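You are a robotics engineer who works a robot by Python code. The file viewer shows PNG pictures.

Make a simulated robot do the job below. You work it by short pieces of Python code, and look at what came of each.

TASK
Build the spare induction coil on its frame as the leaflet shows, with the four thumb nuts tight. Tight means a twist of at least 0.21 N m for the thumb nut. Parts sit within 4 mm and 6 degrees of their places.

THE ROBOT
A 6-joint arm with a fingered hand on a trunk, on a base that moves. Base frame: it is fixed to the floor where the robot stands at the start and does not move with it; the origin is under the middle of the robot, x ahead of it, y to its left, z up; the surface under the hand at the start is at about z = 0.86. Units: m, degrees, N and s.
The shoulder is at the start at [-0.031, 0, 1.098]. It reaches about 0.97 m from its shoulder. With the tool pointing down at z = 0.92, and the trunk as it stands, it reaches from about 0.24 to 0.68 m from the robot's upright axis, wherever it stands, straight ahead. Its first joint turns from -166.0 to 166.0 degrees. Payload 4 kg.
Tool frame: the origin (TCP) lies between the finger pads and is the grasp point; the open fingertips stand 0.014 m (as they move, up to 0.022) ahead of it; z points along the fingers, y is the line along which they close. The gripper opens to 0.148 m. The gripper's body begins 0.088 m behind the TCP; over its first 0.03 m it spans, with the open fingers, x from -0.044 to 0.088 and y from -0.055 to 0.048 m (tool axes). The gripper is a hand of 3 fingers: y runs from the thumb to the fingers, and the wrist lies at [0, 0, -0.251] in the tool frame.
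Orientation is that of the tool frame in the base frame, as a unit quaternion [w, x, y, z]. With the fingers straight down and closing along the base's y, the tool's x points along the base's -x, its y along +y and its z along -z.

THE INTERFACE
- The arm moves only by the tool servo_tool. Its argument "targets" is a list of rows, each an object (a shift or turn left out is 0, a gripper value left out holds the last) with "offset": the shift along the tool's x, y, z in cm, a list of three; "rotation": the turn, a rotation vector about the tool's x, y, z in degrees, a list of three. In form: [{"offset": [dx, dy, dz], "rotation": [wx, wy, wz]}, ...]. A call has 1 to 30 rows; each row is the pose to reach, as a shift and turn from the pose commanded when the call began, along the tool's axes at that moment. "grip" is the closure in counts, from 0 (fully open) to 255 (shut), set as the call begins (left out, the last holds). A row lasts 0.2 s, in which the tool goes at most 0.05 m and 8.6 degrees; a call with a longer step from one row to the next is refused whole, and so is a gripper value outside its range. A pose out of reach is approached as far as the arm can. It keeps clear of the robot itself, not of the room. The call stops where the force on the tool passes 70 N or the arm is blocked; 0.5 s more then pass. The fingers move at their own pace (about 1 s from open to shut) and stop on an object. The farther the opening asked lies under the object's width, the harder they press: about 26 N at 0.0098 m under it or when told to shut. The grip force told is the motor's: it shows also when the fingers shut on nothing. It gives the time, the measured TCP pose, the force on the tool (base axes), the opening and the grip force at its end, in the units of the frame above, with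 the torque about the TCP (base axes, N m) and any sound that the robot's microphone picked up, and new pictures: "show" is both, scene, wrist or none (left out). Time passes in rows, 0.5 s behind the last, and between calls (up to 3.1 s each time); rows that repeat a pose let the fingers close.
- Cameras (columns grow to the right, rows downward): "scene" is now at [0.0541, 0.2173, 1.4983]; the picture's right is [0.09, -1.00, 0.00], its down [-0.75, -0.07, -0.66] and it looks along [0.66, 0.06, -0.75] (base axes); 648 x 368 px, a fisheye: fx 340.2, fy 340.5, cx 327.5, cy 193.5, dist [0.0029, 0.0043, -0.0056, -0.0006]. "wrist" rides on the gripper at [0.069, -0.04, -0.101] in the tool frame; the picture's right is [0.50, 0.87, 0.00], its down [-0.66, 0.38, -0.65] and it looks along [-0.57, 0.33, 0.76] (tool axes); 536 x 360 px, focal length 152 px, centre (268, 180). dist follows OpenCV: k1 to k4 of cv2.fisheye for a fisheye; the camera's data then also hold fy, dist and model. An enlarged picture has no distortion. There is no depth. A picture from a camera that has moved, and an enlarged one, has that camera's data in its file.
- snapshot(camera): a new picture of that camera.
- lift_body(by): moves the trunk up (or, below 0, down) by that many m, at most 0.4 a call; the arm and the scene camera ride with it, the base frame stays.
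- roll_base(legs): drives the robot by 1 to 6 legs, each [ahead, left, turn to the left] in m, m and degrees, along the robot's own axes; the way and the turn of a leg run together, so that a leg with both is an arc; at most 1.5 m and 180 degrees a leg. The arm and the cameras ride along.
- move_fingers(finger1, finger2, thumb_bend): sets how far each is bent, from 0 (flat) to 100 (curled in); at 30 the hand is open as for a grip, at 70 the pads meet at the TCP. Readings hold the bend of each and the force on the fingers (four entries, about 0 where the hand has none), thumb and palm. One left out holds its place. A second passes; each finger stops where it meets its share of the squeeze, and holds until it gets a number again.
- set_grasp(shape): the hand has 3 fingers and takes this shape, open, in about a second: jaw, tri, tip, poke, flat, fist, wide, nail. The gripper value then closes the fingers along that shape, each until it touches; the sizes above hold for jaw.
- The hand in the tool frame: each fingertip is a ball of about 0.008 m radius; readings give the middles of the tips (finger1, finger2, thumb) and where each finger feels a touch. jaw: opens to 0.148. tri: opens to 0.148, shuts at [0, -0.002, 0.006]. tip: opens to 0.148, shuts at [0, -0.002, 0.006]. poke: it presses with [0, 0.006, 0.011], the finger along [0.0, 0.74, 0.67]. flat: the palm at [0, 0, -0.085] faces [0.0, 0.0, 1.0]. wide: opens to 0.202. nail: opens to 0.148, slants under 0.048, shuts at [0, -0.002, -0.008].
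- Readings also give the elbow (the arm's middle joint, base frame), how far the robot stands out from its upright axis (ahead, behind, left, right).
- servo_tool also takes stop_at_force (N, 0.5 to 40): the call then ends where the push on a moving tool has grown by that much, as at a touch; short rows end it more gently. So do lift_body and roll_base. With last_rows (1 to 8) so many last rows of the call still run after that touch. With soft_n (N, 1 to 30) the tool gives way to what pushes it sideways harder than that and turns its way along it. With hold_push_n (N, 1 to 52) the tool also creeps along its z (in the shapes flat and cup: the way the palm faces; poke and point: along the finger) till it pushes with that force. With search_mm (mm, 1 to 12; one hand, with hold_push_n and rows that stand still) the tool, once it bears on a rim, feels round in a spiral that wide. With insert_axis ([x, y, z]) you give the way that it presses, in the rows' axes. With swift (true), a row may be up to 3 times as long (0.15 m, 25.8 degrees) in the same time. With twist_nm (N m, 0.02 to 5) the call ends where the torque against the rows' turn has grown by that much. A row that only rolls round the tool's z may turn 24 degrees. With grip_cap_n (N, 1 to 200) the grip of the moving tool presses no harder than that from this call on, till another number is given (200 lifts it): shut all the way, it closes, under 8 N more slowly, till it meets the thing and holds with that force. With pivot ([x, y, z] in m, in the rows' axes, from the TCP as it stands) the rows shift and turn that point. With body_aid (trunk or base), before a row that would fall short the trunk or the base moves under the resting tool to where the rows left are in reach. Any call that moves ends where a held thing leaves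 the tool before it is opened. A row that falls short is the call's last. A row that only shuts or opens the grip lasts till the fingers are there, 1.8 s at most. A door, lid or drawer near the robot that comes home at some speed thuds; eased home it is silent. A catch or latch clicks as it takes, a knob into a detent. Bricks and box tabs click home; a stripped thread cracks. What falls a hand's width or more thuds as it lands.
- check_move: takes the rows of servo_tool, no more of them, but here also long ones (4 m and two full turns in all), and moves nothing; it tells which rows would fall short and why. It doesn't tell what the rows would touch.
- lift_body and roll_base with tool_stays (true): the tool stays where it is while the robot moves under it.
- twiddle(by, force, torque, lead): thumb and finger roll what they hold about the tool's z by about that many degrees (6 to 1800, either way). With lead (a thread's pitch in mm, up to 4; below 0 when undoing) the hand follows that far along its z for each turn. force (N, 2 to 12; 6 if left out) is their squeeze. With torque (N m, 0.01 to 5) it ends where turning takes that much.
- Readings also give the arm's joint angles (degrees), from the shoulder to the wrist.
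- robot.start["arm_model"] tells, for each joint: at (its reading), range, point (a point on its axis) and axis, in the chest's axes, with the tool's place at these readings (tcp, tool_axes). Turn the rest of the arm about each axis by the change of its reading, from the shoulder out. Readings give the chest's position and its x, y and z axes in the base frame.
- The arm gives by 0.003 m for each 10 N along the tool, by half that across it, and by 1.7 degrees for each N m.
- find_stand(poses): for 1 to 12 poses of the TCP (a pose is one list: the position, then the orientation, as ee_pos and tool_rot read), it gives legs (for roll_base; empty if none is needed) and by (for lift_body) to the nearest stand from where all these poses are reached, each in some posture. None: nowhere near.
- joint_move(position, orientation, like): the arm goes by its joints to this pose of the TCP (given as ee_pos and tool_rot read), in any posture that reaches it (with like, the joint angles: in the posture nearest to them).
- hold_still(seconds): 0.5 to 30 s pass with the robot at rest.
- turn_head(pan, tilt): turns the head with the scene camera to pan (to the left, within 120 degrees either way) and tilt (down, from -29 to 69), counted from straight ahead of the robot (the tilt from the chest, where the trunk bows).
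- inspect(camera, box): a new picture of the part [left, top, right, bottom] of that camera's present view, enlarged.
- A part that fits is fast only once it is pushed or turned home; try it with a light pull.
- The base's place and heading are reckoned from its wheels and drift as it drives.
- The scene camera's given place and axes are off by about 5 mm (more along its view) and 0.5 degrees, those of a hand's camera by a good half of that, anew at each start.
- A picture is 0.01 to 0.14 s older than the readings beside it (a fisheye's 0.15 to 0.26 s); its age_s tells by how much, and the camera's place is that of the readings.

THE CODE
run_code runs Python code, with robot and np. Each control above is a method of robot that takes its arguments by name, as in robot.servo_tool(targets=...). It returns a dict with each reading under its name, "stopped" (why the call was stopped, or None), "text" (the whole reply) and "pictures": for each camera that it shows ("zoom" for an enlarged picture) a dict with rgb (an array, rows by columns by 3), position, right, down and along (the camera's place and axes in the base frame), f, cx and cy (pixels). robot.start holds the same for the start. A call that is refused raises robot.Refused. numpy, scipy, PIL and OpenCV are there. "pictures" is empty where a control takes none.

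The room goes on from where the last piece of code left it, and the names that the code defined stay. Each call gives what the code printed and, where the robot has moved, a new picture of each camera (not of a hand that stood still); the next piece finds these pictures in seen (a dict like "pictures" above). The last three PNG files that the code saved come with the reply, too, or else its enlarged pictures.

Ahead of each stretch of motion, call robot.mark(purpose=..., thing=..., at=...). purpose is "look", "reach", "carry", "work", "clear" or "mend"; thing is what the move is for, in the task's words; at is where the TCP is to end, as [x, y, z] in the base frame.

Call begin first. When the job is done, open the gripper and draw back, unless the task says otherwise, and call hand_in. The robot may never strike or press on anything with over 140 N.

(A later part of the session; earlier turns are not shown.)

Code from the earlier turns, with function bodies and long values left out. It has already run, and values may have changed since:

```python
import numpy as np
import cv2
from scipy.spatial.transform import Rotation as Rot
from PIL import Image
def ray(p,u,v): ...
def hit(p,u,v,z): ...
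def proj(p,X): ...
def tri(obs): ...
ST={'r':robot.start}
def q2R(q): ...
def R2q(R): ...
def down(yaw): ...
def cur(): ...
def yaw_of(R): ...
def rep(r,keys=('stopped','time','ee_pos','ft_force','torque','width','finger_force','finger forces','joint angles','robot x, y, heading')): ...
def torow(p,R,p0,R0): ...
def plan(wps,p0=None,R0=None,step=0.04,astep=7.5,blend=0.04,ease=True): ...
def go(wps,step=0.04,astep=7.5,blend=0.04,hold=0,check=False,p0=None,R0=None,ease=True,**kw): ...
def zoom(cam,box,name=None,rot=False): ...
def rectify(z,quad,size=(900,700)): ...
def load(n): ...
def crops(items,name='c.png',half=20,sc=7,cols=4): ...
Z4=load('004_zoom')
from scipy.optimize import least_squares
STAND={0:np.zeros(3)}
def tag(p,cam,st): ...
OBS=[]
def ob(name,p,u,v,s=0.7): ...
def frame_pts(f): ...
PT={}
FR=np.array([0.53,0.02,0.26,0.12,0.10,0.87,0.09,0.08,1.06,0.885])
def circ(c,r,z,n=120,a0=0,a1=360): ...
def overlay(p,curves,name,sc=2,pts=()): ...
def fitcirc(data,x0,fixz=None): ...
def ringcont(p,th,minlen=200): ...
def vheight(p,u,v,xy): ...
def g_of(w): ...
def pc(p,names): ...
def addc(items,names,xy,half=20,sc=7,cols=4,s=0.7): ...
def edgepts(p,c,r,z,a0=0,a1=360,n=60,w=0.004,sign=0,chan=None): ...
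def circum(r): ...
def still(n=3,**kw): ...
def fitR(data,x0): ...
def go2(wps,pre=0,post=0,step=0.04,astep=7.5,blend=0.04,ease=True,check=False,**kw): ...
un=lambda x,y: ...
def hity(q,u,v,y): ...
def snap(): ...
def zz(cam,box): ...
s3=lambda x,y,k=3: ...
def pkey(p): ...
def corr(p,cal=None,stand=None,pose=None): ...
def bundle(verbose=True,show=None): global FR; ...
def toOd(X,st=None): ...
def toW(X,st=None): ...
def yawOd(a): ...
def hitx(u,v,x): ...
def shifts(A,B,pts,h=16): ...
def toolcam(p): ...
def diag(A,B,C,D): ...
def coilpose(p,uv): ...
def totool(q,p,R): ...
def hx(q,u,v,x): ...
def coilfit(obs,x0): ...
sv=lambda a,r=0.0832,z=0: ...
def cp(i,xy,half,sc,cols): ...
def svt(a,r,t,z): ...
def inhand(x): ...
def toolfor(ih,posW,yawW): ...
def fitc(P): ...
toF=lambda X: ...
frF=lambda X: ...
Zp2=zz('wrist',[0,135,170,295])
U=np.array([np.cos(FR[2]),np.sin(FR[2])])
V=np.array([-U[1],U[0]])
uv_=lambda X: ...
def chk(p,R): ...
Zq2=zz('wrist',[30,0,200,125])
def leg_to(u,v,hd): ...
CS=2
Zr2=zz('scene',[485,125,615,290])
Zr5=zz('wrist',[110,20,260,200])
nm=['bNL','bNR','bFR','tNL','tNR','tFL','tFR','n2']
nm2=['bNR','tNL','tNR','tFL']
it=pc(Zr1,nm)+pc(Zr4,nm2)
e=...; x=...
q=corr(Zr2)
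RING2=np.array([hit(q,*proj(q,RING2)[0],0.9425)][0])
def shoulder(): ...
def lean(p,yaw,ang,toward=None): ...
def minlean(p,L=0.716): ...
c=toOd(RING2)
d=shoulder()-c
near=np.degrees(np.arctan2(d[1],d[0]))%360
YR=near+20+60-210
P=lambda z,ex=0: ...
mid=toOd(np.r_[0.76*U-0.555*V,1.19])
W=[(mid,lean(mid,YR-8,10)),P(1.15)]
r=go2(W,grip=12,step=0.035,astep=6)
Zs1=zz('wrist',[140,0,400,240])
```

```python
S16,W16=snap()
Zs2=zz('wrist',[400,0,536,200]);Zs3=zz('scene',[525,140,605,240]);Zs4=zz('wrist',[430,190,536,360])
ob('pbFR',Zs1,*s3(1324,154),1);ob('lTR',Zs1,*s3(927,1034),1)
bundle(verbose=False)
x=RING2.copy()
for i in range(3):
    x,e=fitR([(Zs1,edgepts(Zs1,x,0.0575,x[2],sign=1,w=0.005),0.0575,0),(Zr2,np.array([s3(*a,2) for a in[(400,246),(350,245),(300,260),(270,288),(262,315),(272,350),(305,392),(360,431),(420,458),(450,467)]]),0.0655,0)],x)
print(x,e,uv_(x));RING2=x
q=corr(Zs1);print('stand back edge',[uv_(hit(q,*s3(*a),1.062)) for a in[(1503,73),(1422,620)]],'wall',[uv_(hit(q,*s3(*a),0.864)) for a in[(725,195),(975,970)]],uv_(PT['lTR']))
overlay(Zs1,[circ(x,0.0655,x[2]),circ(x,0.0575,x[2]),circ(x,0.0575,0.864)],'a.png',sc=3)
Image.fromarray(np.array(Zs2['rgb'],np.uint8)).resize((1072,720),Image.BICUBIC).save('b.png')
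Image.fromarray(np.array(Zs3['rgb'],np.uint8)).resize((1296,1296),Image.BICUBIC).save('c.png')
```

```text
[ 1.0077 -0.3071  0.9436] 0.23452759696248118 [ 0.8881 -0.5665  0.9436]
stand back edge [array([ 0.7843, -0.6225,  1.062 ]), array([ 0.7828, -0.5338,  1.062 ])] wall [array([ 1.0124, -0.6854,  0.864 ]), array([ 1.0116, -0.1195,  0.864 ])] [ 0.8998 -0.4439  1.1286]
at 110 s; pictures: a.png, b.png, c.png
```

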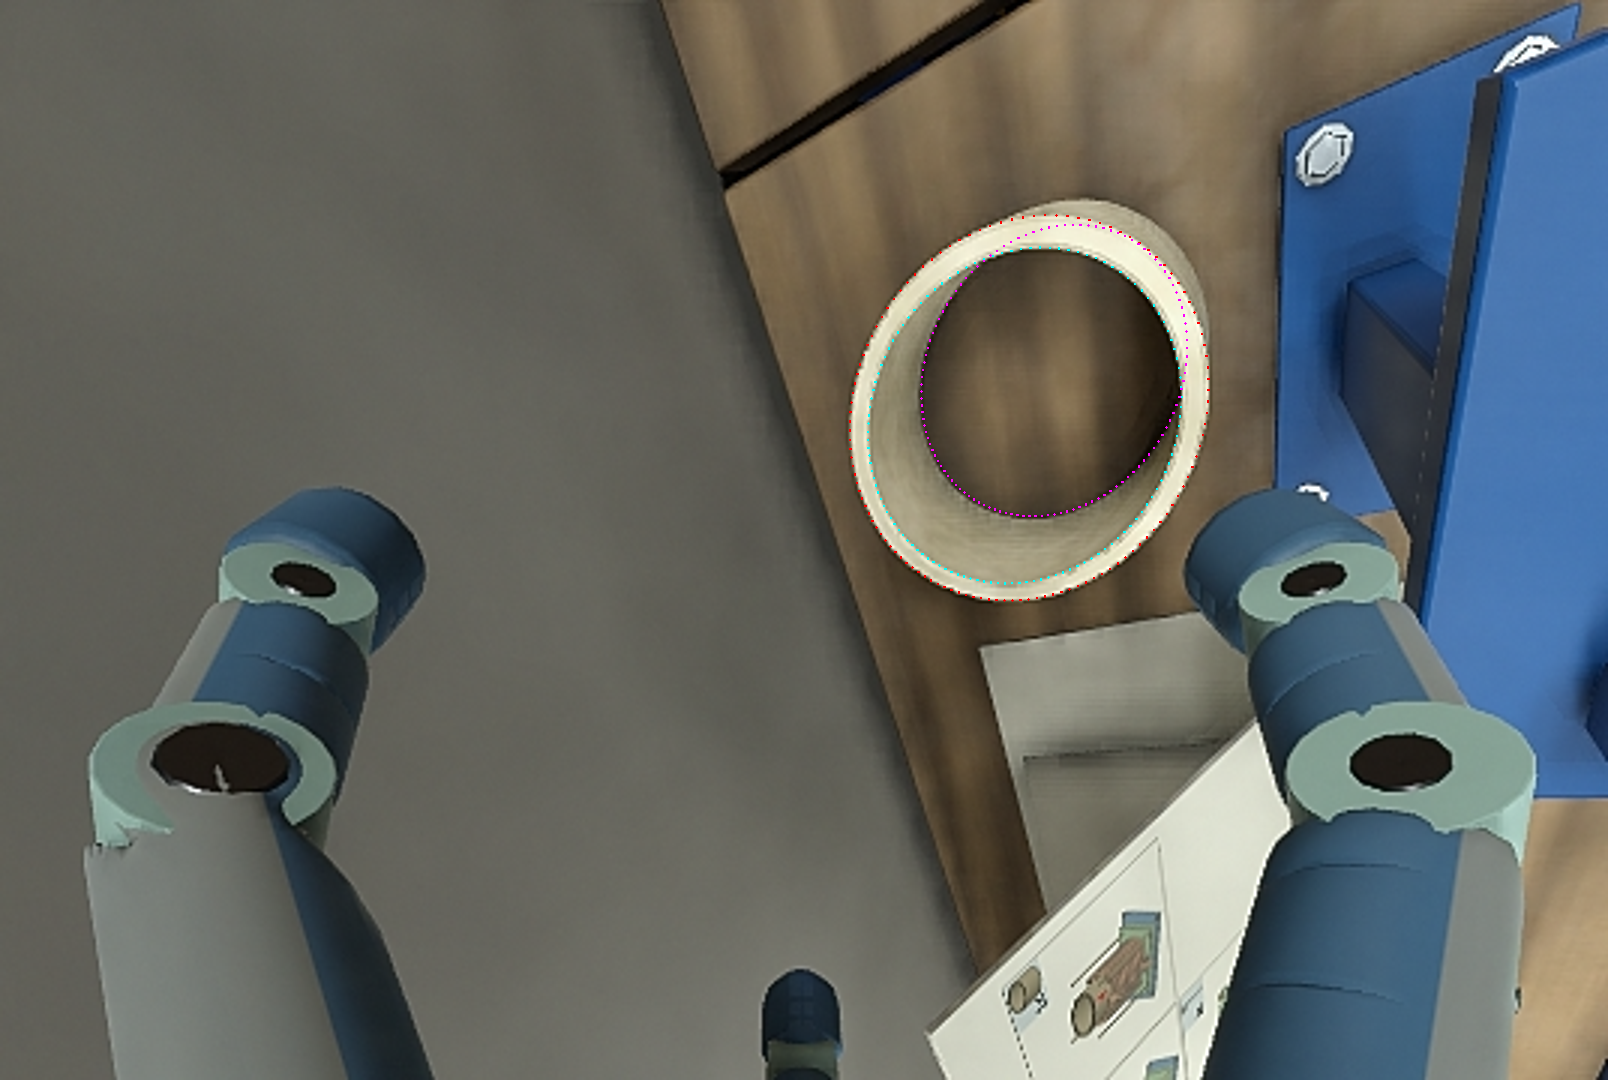

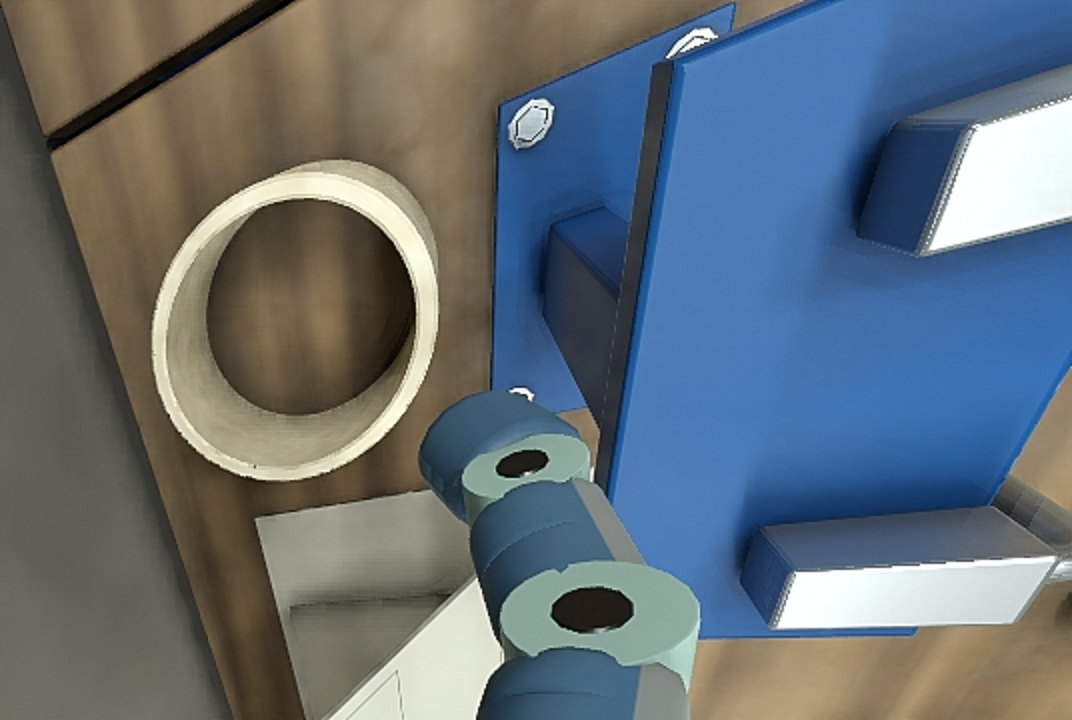

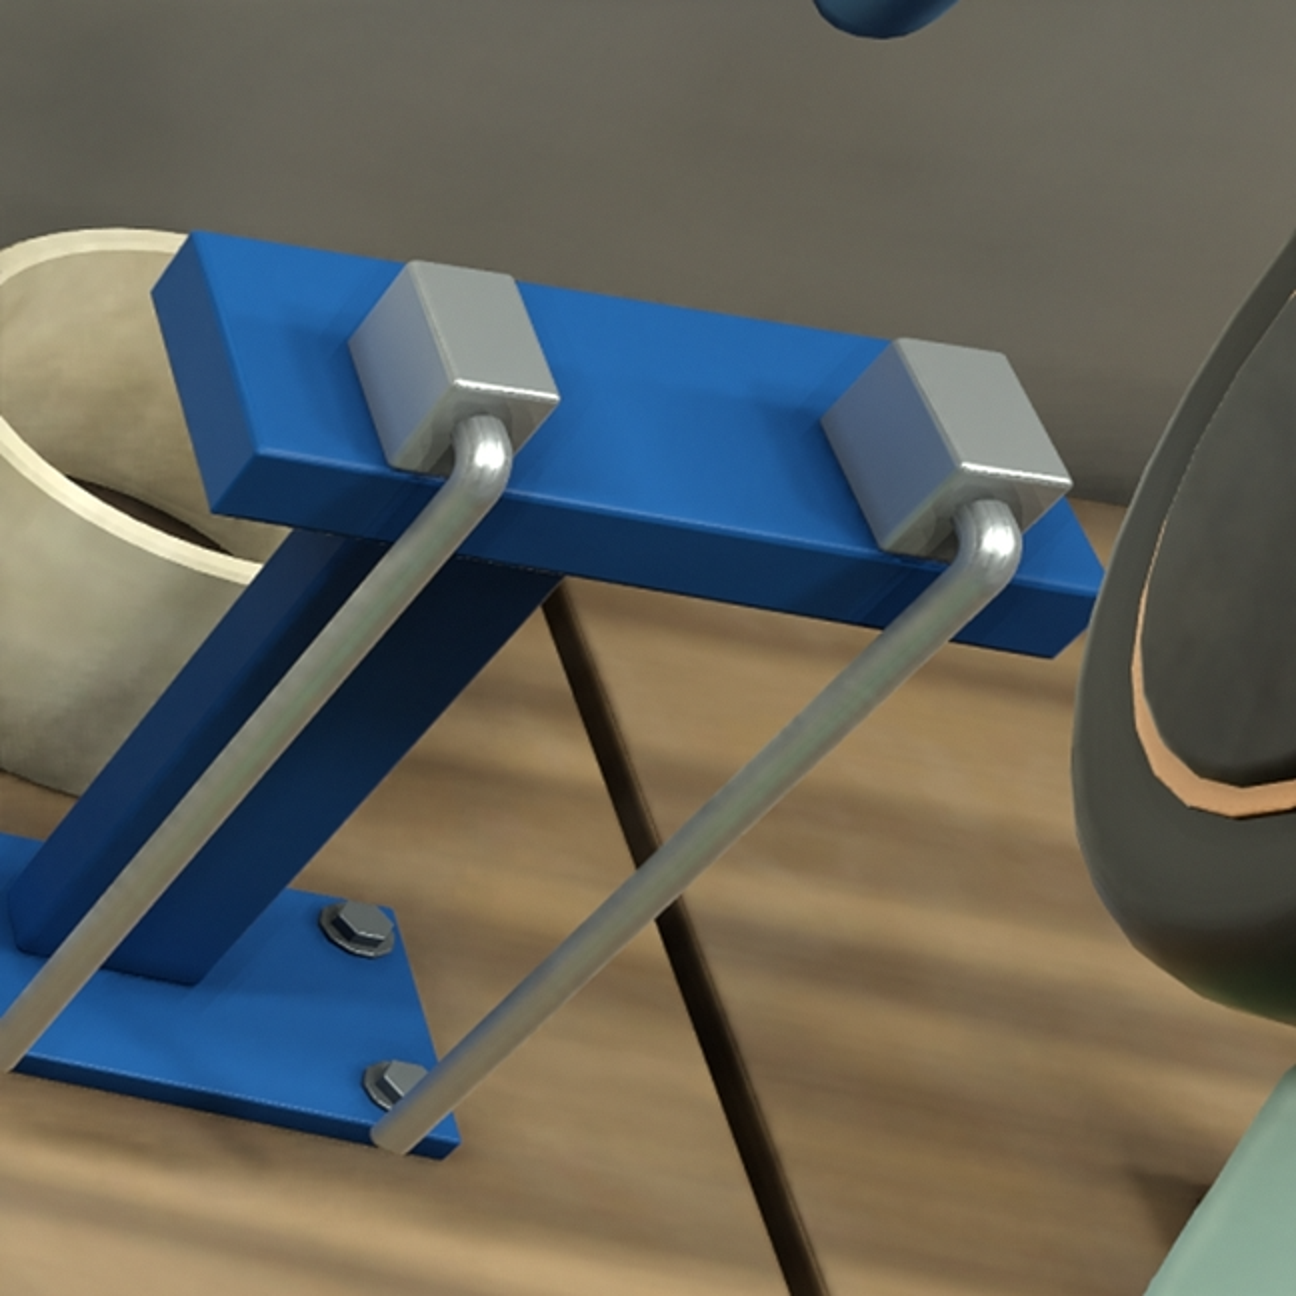

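```python
c=toOd(RING2);dn=shoulder()-c;dn[2]=0;dn/=np.linalg.norm(dn)
def P(z,L=0.718,du=0.0):
    p=np.r_[c[:2],z]+dn*du;return p,lean(p,YR,minlean(p,L))
W=[P(1.10,du=-0.002),P(1.05,du=-0.003),P(1.0,du=-0.002),P(0.97),P(0.932,du=0.001)]
print([round(minlean(w[0],0.718),1) for w in W])
r=go2(W,step=0.022,astep=3,blend=0.01,post=1);print(r['fingertips'])
p0,R0=cur();print(p0+R0.apply(r['fingertips']))
Zs5=zz('wrist',[130,40,410,260])
```

```text
[np.float64(19.7), np.float64(16.0), np.float64(12.6), np.float64(10.6), np.float64(8.9)]
stopped: None | time: 112.8 | ee_pos: [1.01, -0.3142, 0.9316] | ft_force: [0.2, -0.1, 0.1] | torque: [-0.03, 0.01, 0.02] | width: 0.14 | finger_force: 0.3 | finger forces: [0.0, 0.1, 0.0, 0.1, 0.0, 0.1] | joint angles: [22.9, 60.2, 0.0, 25.1, 3.9, 76.5, -140.7] | robot x, y, heading: [0.2944, -0.3447, 25.6] | yaw 53.9 z-axis [ 0.158  0.01  -0.987]
    joints allow a turn about the tool's z of : [310.0, -30.0]
    stops so far : 1
[[0.068, 0.0387, 0.006], [-0.0681, 0.039, 0.0056], [-0.0006, -0.0789, 0.0054]]
[[ 0.9403 -0.3458  0.9141]
 [ 1.0198 -0.2362  0.9283]
 [ 1.0739 -0.3606  0.9359]]
at 113 s; pictures: scene, wrist, 193_zoom.png
```

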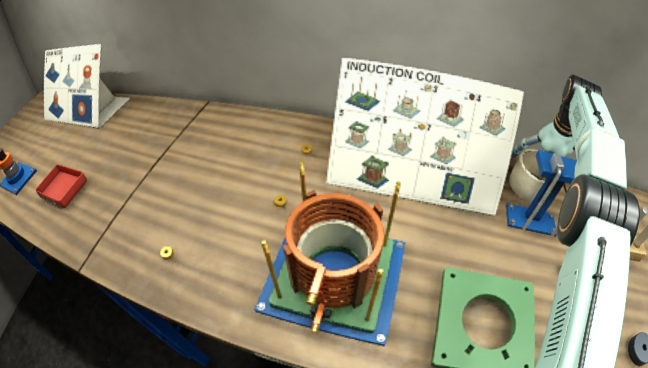

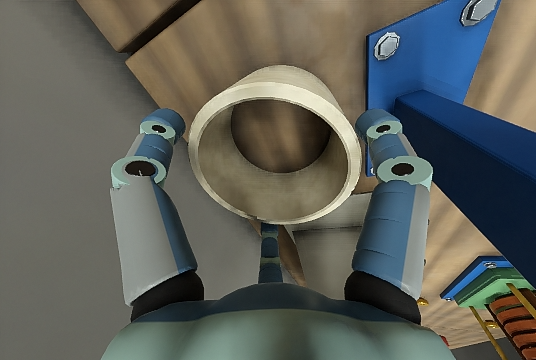

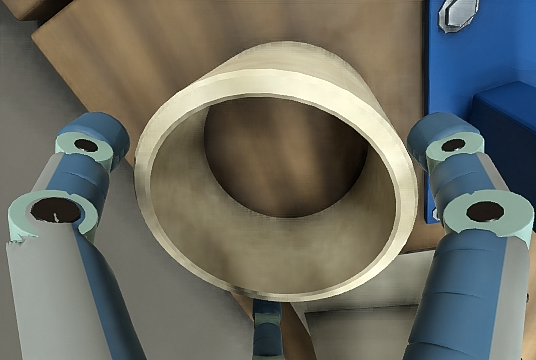

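```python
x=RING2.copy()
for i in range(3):
    x,e=fitR([(Zs5,edgepts(Zs5,x,0.0575,x[2],sign=1,w=0.003),0.0575,0)],x)
print(x,e,toOd(x))
zt=0.932-(0.9436-min(x[2],0.9436))-0.0015
pg_=np.r_[p0[:2],zt]
r=go2([(pg_,R0)],grip=255,post=2,ease=False);print(r['fingertips'],circum(r))
p0,R0=cur();print(p0+R0.apply(r['touch']) if None not in r['touch'] else r['touch'])
```

```text
[ 1.0084 -0.3079  0.9413] 0.14213377906415262 [ 1.0095 -0.3153  0.9413]
stopped: None | time: 113.9 | ee_pos: [1.0098, -0.3134, 0.9293] | ft_force: [-0.5, 0.4, -0.2] | torque: [0.04, 0.12, 0.04] | width: 0.1298 | finger_force: 25.8 | finger forces: [9.1, 7.8, 0.0, 0.1, 8.7, 0.0] | joint angles: [22.9, 60.7, 0.0, 24.6, 3.9, 76.6, -140.6] | robot x, y, heading: [0.2944, -0.3447, 25.6] | yaw 53.9 z-axis [ 0.158  0.01  -0.987]
    mean force : [-0.08, 0.16, -0.23]
    touch : [[0.0592, 0.0334, 0.0067], [-0.0541, 0.0321, 0.0058], [0.0016, -0.0675, -0.0003]]
    joints allow a turn about the tool's z of : [310.0, -30.0]
    stops so far : 1
[[0.0636, 0.0368, 0.0059], [-0.0595, 0.0339, 0.0056], [0.0002, -0.0718, 0.0063]] (array([ 0.0029, -0.0006]), np.float64(0.071283270930645), array([0.0059, 0.0056, 0.0063]))
[[ 0.9496 -0.341   0.9126]
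 [ 1.0169 -0.2508  0.9252]
 [ 1.0625 -0.3548  0.9376]]
at 114 s; pictures: scene, wrist
```

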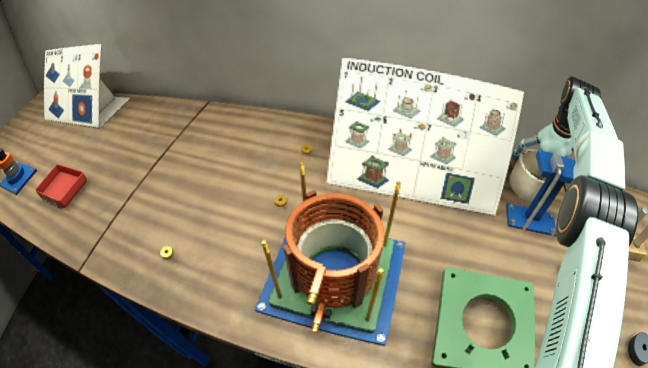

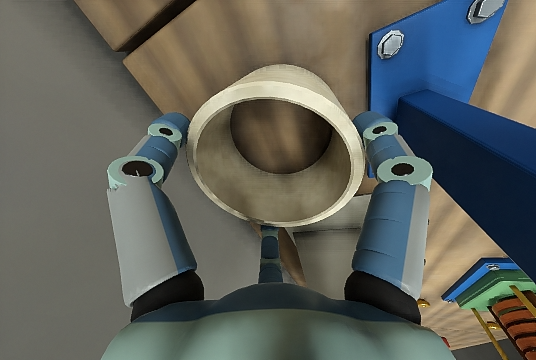

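```python
Zs6=zz('wrist',[130,40,410,260])
c=p0.copy()
robot.mark(purpose='carry',thing='upper liner ring',at=[float(FR[0]),float(FR[1]),1.03])
r=go2([P(0.946)],pre=1,post=1,step=0.007,astep=3);print(r['fingertips'])
Zs7=zz('wrist',[130,40,410,260])
def ringpose(Z,x0):
    """ring's top centre and axis in the tool frame from its inner top edge, outer top edge and inner bottom edge"""
    q=toolcam(Z);g=cv2.GaussianBlur(np.array(Z['rgb']).astype(np.float32),(0,0),0.8)
    x=np.array(x0,float)
    for w in(0.004,0.003,0.002):
        D=[]
        M=Rot.from_rotvec([x[3],x[4],0])
        for R_,dz,sg,a0,a1 in[(0.0575,0.0,1,0,360),(0.0575,0.0755,1,70,230)]:
            for a in np.radians(np.linspace(a0,a1,50,endpoint=False)):
                rr=np.linspace(R_-w,R_+w,41);uv=proj(q,M.apply(np.c_[rr*np.cos(a),rr*np.sin(a),np.full(41,dz)])+x[:3]).astype(np.float32)
                if uv.min()<1 or uv[:,0].max()>534 or uv[:,1].max()>358: continue
                v=cv2.remap(g,uv[None,:,0],uv[None,:,1],cv2.INTER_LINEAR)[0];d=np.gradient(v,axis=0)
                d=d.sum(1) if dz==0 else np.linalg.norm(d,axis=1);D.append((ray(q,*uv[int(np.argmax(d[1:-1]))+1]),R_,dz))
        dd=np.array([d[0] for d in D]);RR=np.array([d[1] for d in D]);dz=np.array([d[2] for d in D])
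        def f(x):
            Mi=Rot.from_rotvec([x[3],x[4],0]).inv();o=Mi.apply(q['position']-x[:3]);d=Mi.apply(dd);X=o+d*((dz-o[2])/d[:,2])[:,None];return (np.hypot(X[:,0],X[:,1])-RR)*1000
        r=least_squares(f,x,loss='cauchy',f_scale=0.25,x_scale=0.01);x=r.x
    print('ring in tool',(x[:3]*1000).round(1),np.degrees(x[3:]).round(2),'res',np.median(abs(r.fun)).round(2));return x
Rg2=q2R(ST['r']['tool_rot']);ax=R0.inv().apply([0,0,-1]);x0=np.r_[R0.inv().apply(np.r_[1.0095,-0.3153,0.9413]-p0),-ax[1],ax[0]];print(x0)
xa=ringpose(Zs6,x0);xb=ringpose(Zs7,xa)
```

```text
stopped: None | time: 115.2 | ee_pos: [1.009, -0.3143, 0.9446] | ft_force: [-0.6, -0.1, -5.9] | torque: [0.03, -0.02, 0.02] | width: 0.1265 | finger_force: 26.2 | finger forces: [26.8, 24.4, 0.0, 0.1, 25.2, 0.1] | joint angles: [23.0, 58.1, 0.0, 27.3, 4.0, 75.6, -140.8] | robot x, y, heading: [0.2944, -0.3447, 25.6] | yaw 54.0 z-axis [ 0.173  0.011 -0.985]
    touch : [[0.0591, 0.0354, 0.0074], [-0.0529, 0.0338, 0.0059], [0.0002, -0.0659, -0.0012]]
    joints allow a turn about the tool's z of : [310.0, -30.0]
    stops so far : 1
[[0.063, 0.0374, 0.0058], [-0.0595, 0.0339, 0.0056], [0.0002, -0.0698, 0.006]]
[ 0.0005 -0.0023 -0.0119 -0.1207  0.1021]
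ring in tool [  1.5   0.1 -13.4] [-6.8   6.16] res 0.18
ring in tool [  1.5   1.1 -13. ] [-6.6   6.01] res 0.23
at 115 s; pictures: scene, wrist, 197_zoom.png, 199_zoom.png
```

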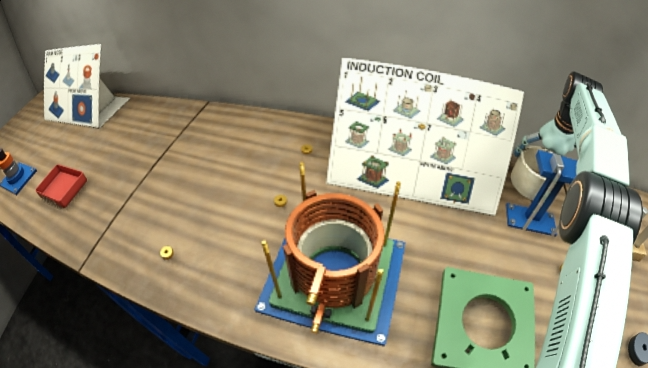

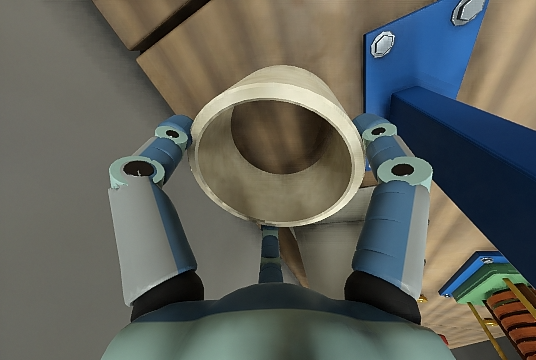

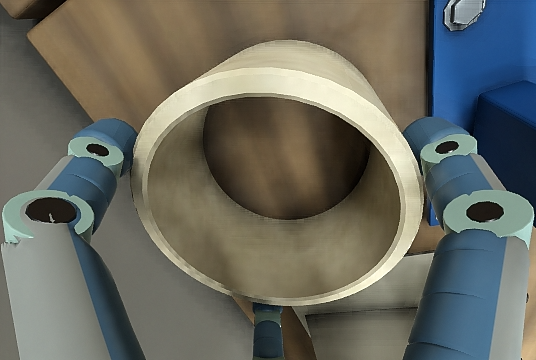

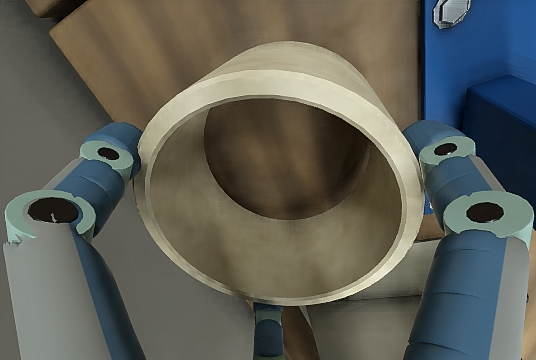

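```python
def ringtool(x,posW,yaw):
    """tool pose that puts the ring's top centre at posW with its axis upright"""
    Rt=down(yaw)*Rot.from_rotvec([x[3],x[4],0]).inv();return toOd(posW)-Rt.apply(x[:3]),Rt
mid=toOd(np.r_[0.66*U-0.51*V,1.195])
W=[P(1.0,du=-0.002),P(1.05,du=-0.003),P(1.10,du=-0.002),P(1.15),P(1.19,du=0.003),(mid,lean(mid,YR+5,12)),ringtool(xb,[FR[0]+0.01,FR[1]-0.03,1.20],75),ringtool(xb,[FR[0],FR[1],1.175],75.5),ringtool(xb,[FR[0],FR[1],1.045+0.076],75.5)]
go2(W,check=True,step=0.03,astep=4.5,blend=0.02)
```

```text
33 every row is in reach
fingertips at the last pose, as now bent (base frame): [[0.474, -0.027, 1.092], [0.506, 0.089, 1.105], [0.592, 0.006, 1.111]]
at 115 s; pictures: scene, wrist
```

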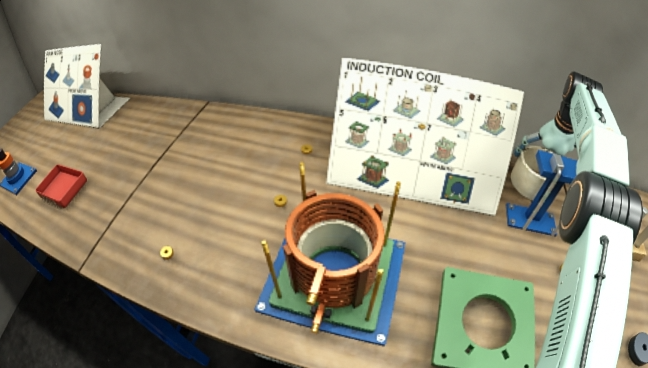

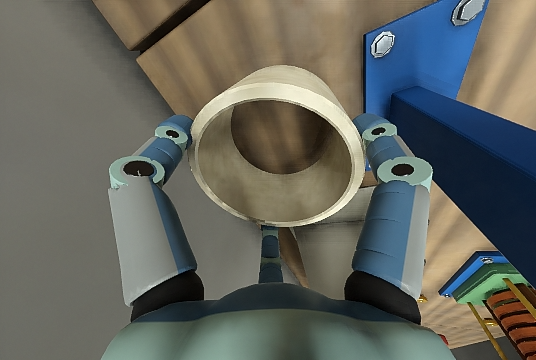

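```python
pl=plan(W,step=0.034,astep=5,blend=0.02);print(len(pl))
M=Rot.from_rotvec([xb[3],xb[4],0]);rp_=M.apply(np.r_[circ([0,0],0.0655,0.077,36),circ([0,0],0.0655,0.0,36)])+xb[:3]
worst=[9,9,9]
for (pa,Ra),(pb,Rb) in zip(pl[:-1],pl[1:]):
    for t in(0,0.33,0.66):
        X=toW(pa+(pb-pa)*t+Ra.apply(rp_));u=X[:,:2]@U;v=X[:,:2]@V
        m=(u<0.79)&(u>0.69)&(v<-0.48)&(v>-0.63)
        if m.any(): worst[0]=min(worst[0],X[m,2].min()-1.085)
        worst[1]=min(worst[1],1.012-u.max())
        for k in('tNR','tFR'):
            d=np.hypot(*(X[:,:2]-PT[k][:2]).T)<0.015
            if d.any(): worst[2]=min(worst[2],X[d,2].min()-1.076)
print(worst)
assert min(worst)>0.012
r=go2(W,step=0.034,astep=5,blend=0.02)
Zt1=zz('wrist',[130,20,410,260]);xc=ringpose(Zt1,xb)
Zt2=zz('scene',[260,130,430,320])
```

```text
30
[np.float64(0.02522192148738278), np.float64(0.04668262229932518), np.float64(0.047705079700043784)]
stopped: None | time: 121.8 | ee_pos: [0.5243, 0.0237, 1.1088] | ft_force: [0.2, -0.4, -5.5] | torque: [0.0, 0.0, 0.02] | width: 0.1265 | finger_force: 26.1 | finger forces: [27.8, 25.9, 0.0, 0.1, 22.2, 0.0] | joint angles: [-36.7, 0.5, 0.0, 100.4, -12.2, 64.3, -99.1] | robot x, y, heading: [0.2944, -0.3447, 25.6] | yaw 75.8 z-axis [ 0.14   0.07  -0.988]
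    touch : [[0.0589, 0.0355, 0.007], [-0.0541, 0.0337, 0.0058], [0.0004, -0.0644, 0.0001]]
    joints allow a turn about the tool's z of : [270.0, -70.0]
    stops so far : 1
ring in tool [  1.5   2.1 -12.6] [-5.92  5.4 ] res 0.25
at 122 s; pictures: scene, wrist, 204_zoom.png, 205_zoom.png
```

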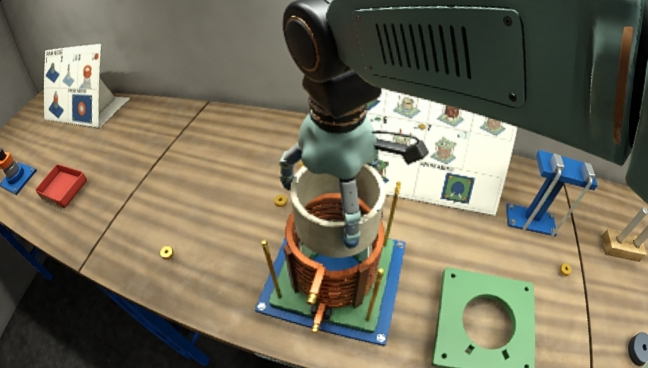

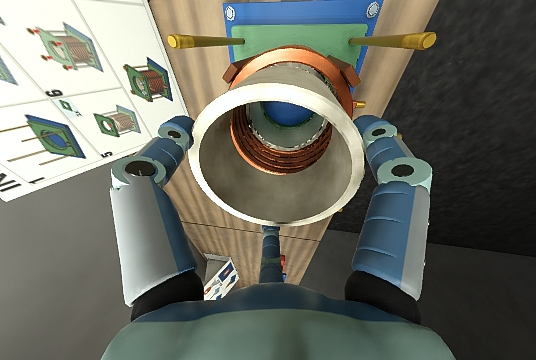

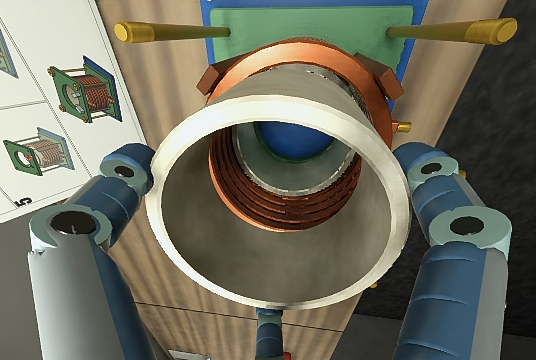

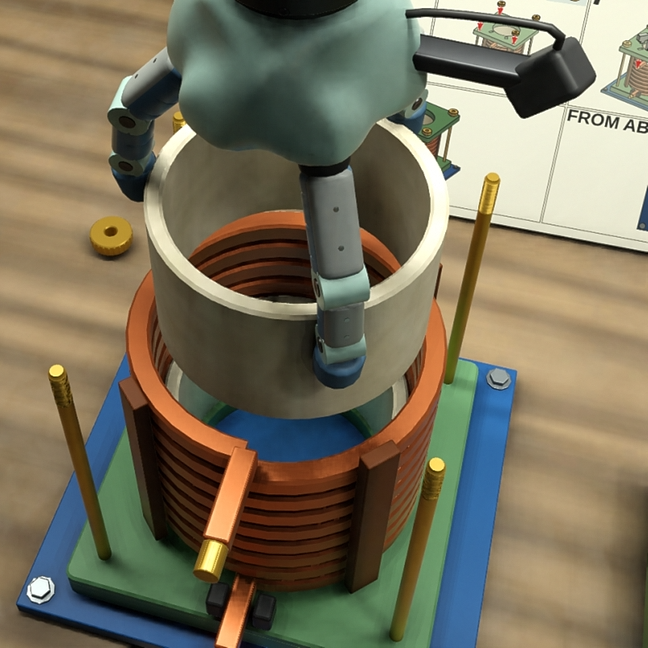

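```python
Zt3=zz('wrist',[155,0,445,110])
nm=['tFR','tNR','bFR','bNR','kFR','kNR'];it=pc(Zt3,nm);crops(it,'a.png',half=24,sc=7,cols=3)
```

```text
at 122 s; pictures: a.png
```

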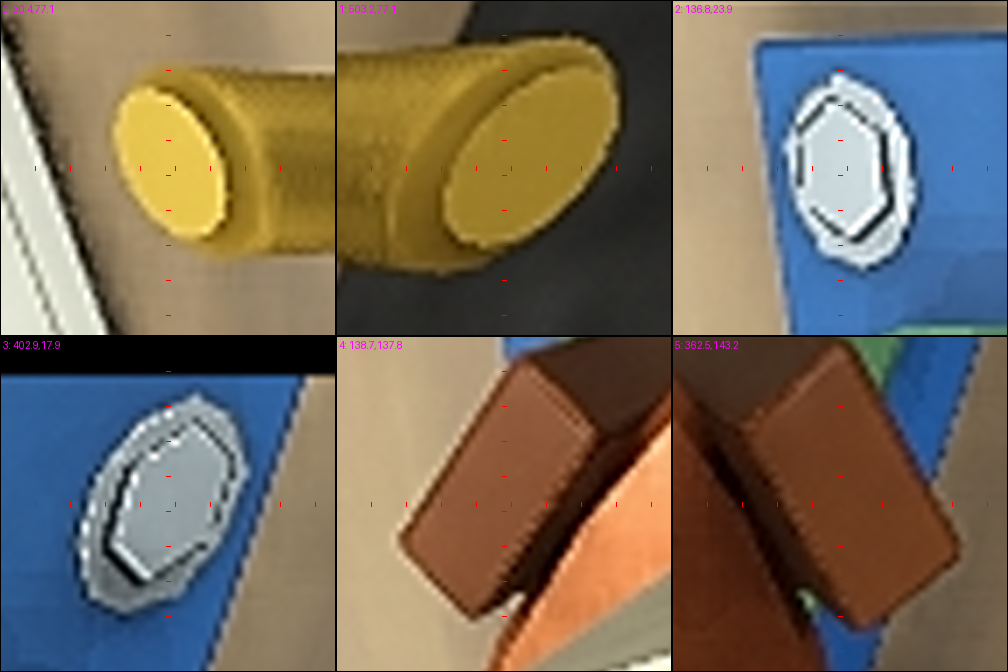

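```python
addc(it,nm,[(170,163),(529,158),(841,166),(176,501),tuple(diag((521,355),(604,437),(474,620),(399,541))),tuple(diag((840,340),(961,551),(862,633),(743,430)))],half=24,sc=7,cols=3)
bundle(show=[]);RF=Rot.from_euler('z',FR[2]);CF=np.r_[FR[:2],0]
def tool_in_world(Z):
    """tool pose in the world as the registered wrist picture has it"""
    q=corr(Z);t=toolcam(Z);A=np.array([q['right'],q['down'],q['along']]).T;B=np.array([t['right'],t['down'],t['along']]).T
    R=Rot.from_matrix(A@B.T);return q['position']-R.apply(t['position']),R
pw,Rw=tool_in_world(Zt3);p0,R0=cur();print('pose error',pw-toW(p0))
M=Rw*Rot.from_rotvec([xc[3],xc[4],0]);top=pw+Rw.apply(xc[:3]);bot=top+M.apply([0,0,0.0765])
K=np.mean([PT[k] for k in('kNL','kNR','kFR','kFL')],0)
print('top',toF(top),'bottom',toF(bot),'coil',toF(K))
overlay(Zt2,[M.apply(circ([0,0],0.0655,0.0755))+top,M.apply(circ([0,0],0.0655,0))+top],'a.png')
overlay(Zt1,[M.apply(circ([0,0],0.0655,0.0755))+top,M.apply(circ([0,0],0.0575,0.0755))+top,M.apply(circ([0,0],0.0655,0))+top],'b.png',sc=3)
```

```text
cal {'scene': (array([ 0.07, -0.47, -0.08]), array([ 2.8,  4.1, -1.8])), 'wrist': (array([ 0.04,  0.09, -0.01]), array([-1.7,  0.3, -1.6]))}
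frame [0.5173 0.0264 0.2727 0.1039 0.1142 0.8772 0.0821 0.082  1.0763 0.893 ] 15.63
stands {0: (array([0., 0.]), np.float64(0.0)), 1: (array([-0.0001, -0.0029]), np.float64(0.15)), 2: (array([-0.002 ,  0.0039]), np.float64(0.21))}
rms 0.48 [(25, 'tNL', array([-2.8,  1.1])), (81, 'n2', array([0.9, 2.7]))]
pose error [ 0.003  -0.0014  0.0015]
top [ 0.0035 -0.0011  1.1223] bottom [ 0.0049 -0.0012  1.0459] coil [0.0004 0.0012 1.0328]
at 122 s; pictures: a.png, b.png
```

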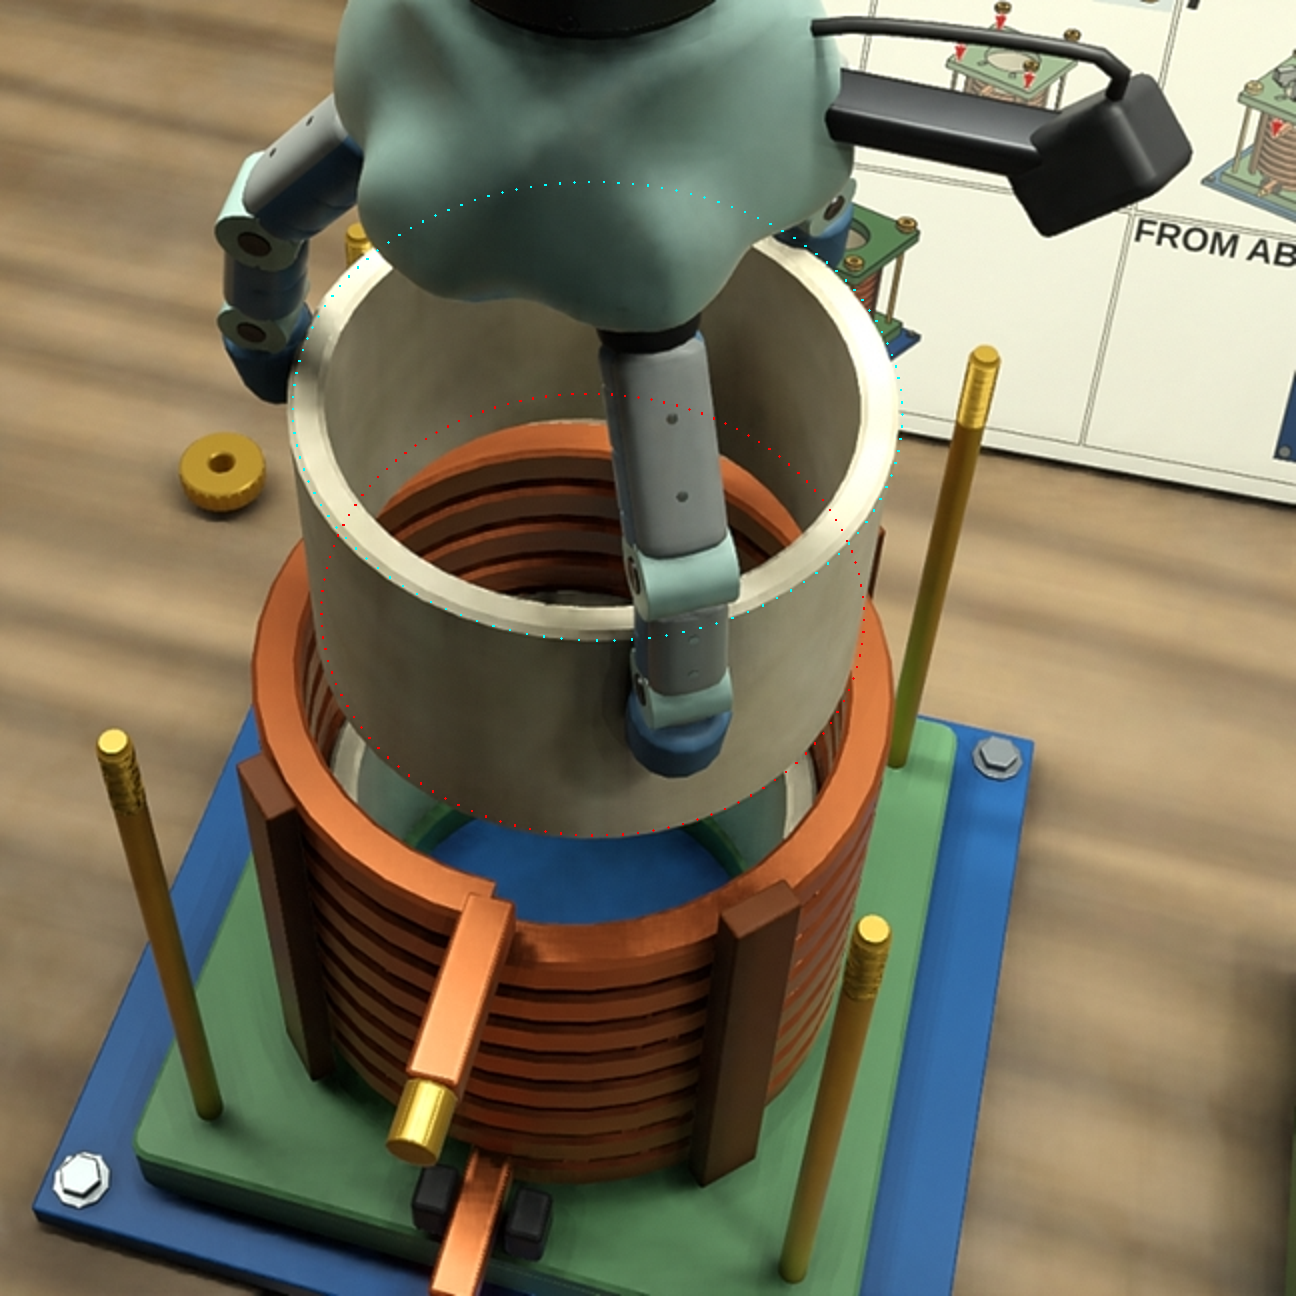

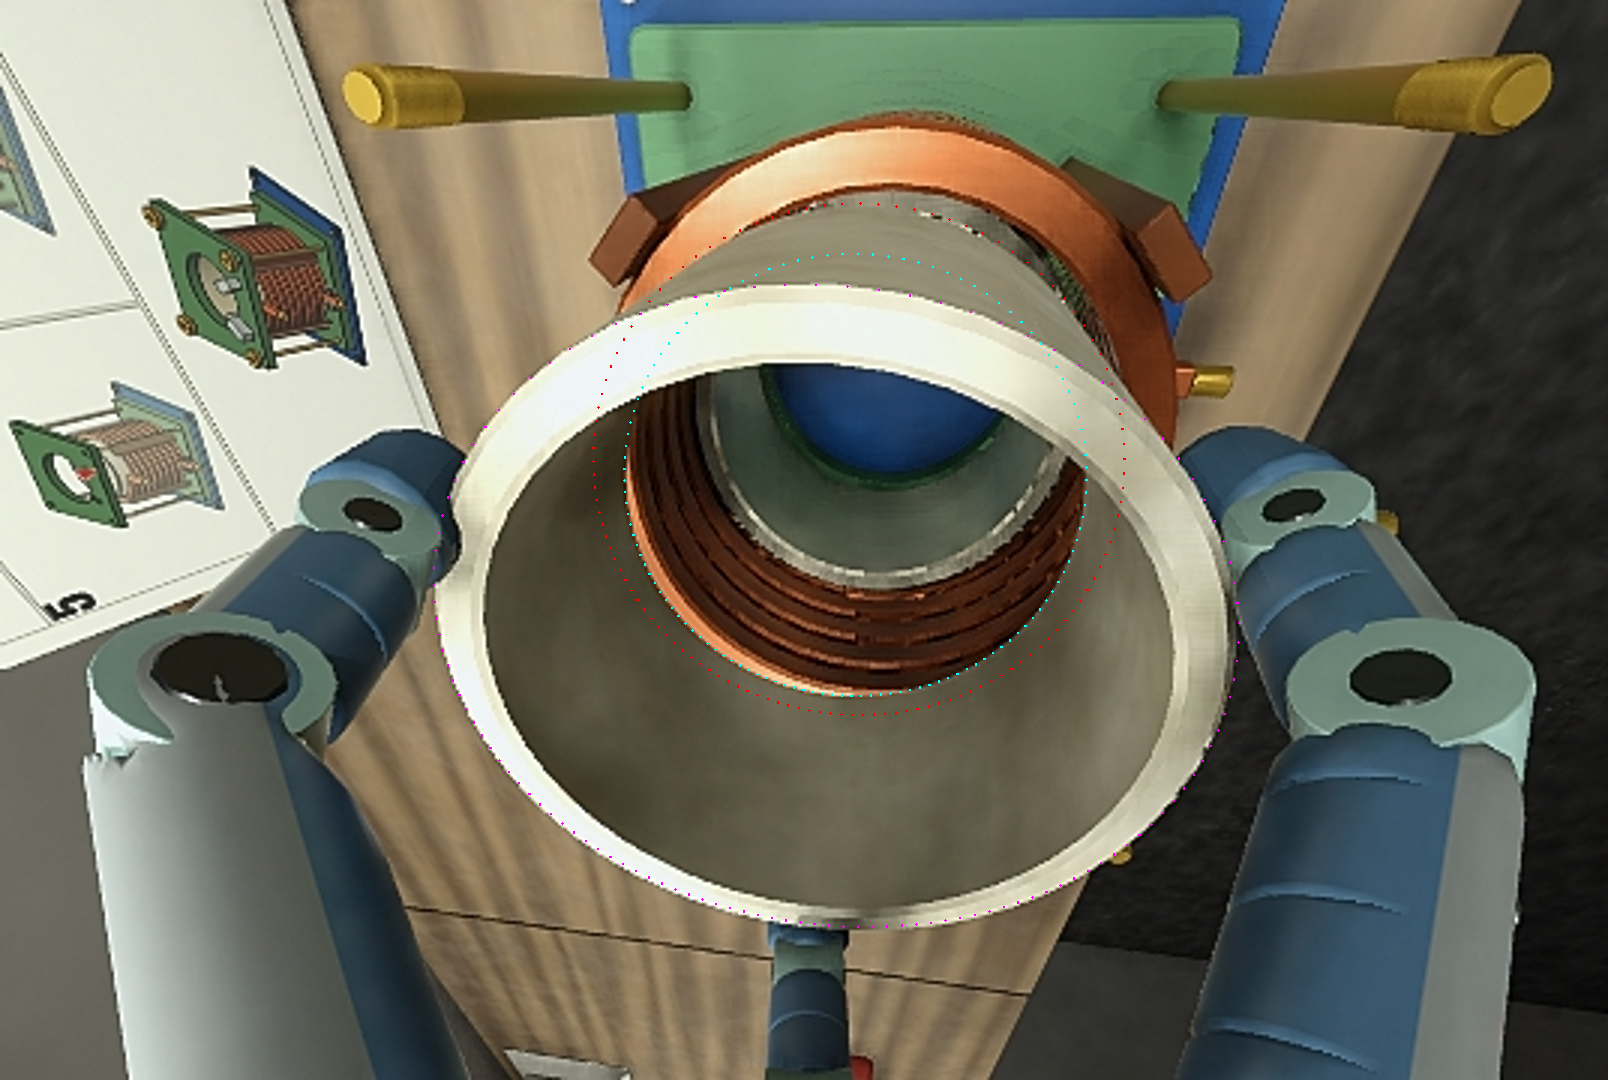

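```python
axW=M.apply([0,0,1]);rv=np.cross(axW,[0,0,-1]);dR=Rot.from_rotvec(rv)
Rs=Rot.from_euler('z',-STAND[CS][2])
tgt=frF([0.0006,0.0012,bot[2]]);pn=tgt+dR.apply(pw-bot)
d=Rs.apply(pn-pw);Rn=Rs*dR*Rs.inv()*R0;print(d,np.degrees(rv))
r=go2([(p0+d+[0,0,-0.006],Rn),(p0+d+[0,0,-0.069],Rn)],step=0.005,blend=0.002,stop_at_force=5,ease=False);print(r['fingertips'])
p1,R1=cur();print(p1-p0-d,(p1+R1.apply(r['fingertips'])))
Zu1=zz('scene',[260,150,430,330])
```

```text
[-0.0037  0.0014 -0.0001] [-0.1959  0.9926  0.    ]
stopped: None | time: 125.1 | ee_pos: [0.5203, 0.0245, 1.0403] | ft_force: [0.8, 0.2, -6.3] | torque: [-0.02, -0.02, -0.01] | width: 0.1256 | finger_force: 26.4 | finger forces: [28.3, 26.0, 0.1, 0.0, 22.9, 0.1] | joint angles: [-35.8, 4.1, 0.0, 107.7, -12.2, 54.0, -98.0] | robot x, y, heading: [0.2944, -0.3447, 25.6] | yaw 75.6 z-axis [ 0.121  0.068 -0.99 ]
    touch : [[0.0595, 0.036, 0.0064], [-0.0541, 0.034, 0.0063], [0.0004, -0.0653, -0.0002]]
    joints allow a turn about the tool's z of : [270.0, -70.0]
    stops so far : 1
[[0.0615, 0.0397, 0.0057], [-0.0579, 0.0366, 0.0065], [0.0, -0.0693, 0.007]]
[-0.0003 -0.0006 -0.0684] [[ 0.4676 -0.0242  1.0247]
 [ 0.5002  0.0902  1.0358]
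 [ 0.5878  0.0072  1.0403]]
at 125 s; pictures: scene, wrist, 209_zoom.png
```

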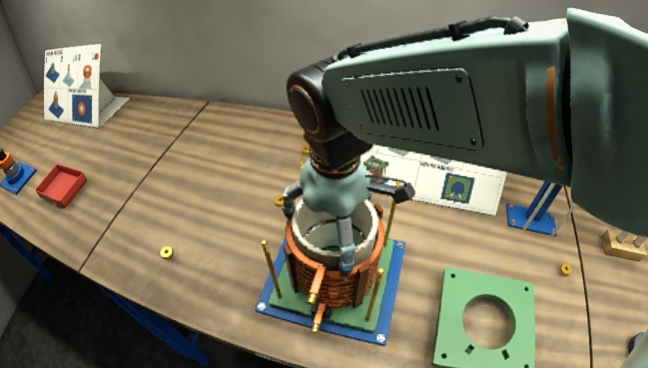

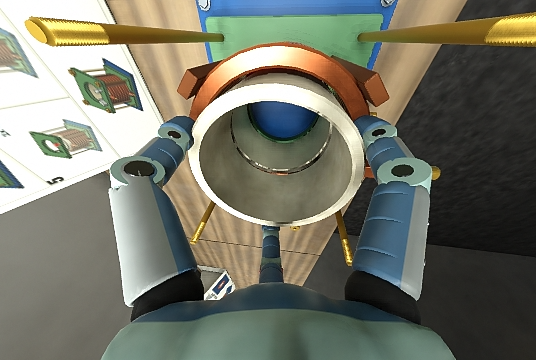

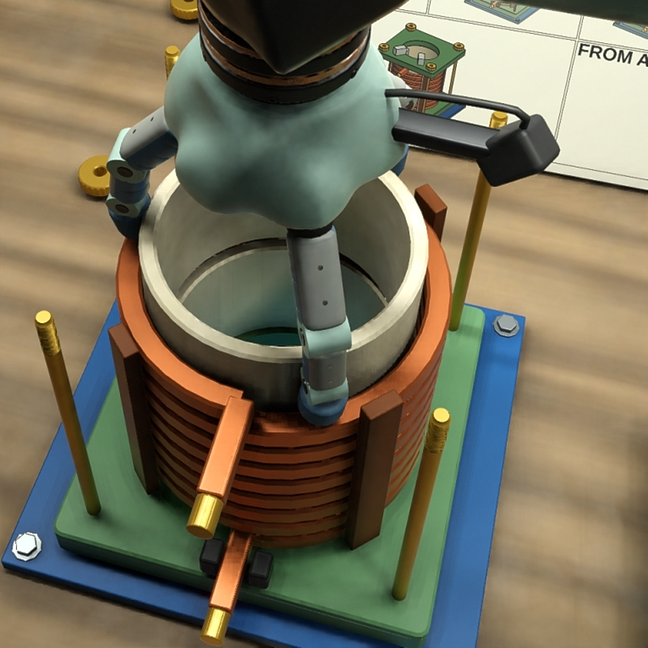

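```python
p0,R0=cur()
r=go2([(p0+[0,0,-0.012],R0)],step=0.002,stop_at_force=3.5,ease=False)
r=still(3,grip=255,grip_cap_n=3);print(r['fingertips'])
```

```text
stopped: stopped in row 3: the force on the tool changed by as much as was asked; the commanded pose now lies on the row's line, as far along as the tool got | time: 126.2 | ee_pos: [0.5202, 0.0252, 1.0398] | ft_force: [-0.7, -0.5, -4.6] | torque: [-0.07, 0.04, 0.0] | width: 0.1257 | finger_force: 26.4 | finger forces: [29.9, 25.6, 0.0, 0.1, 21.8, 0.1] | joint angles: [-35.7, 4.3, 0.0, 107.6, -12.1, 54.1, -98.0] | robot x, y, heading: [0.2944, -0.3447, 25.6] | yaw 75.6 z-axis [ 0.118  0.066 -0.991]
    touch : [[0.0592, 0.036, 0.0075], [-0.0539, 0.034, 0.0051], [0.0006, -0.0643, -0.0003]]
    joints allow a turn about the tool's z of : [270.0, -70.0]
    stops so far : 1
    stopped in row 3 : the force on the tool changed by as much as was asked; the commanded pose now lies on the row's line, as far along as the tool got
stopped: None | time: 127.3 | ee_pos: [0.5202, 0.0253, 1.0398] | ft_force: [-0.1, -0.3, -5.8] | torque: [-0.02, 0.04, -0.03] | width: 0.1287 | finger_force: 3.6 | finger forces: [6.3, 4.4, 0.0, 0.0, 2.8, 0.0] | joint angles: [-35.8, 4.2, 0.0, 107.7, -12.1, 54.0, -97.9] | robot x, y, heading: [0.2944, -0.3447, 25.6] | yaw 75.6 z-axis [ 0.12   0.067 -0.991]
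    mean force : [-0.14, 0.3, -5.0]
    touch : [[0.0602, 0.0356, 0.0083], [-0.0532, 0.0324, 0.0073], [0.0008, -0.0654, 0.001]]
    joints allow a turn about the tool's z of : [270.0, -70.0]
    stops so far : 1
[[0.0636, 0.0381, 0.006], [-0.0588, 0.0353, 0.0066], [0.0003, -0.0722, 0.0054]]
at 127 s; pictures: scene, wrist
```

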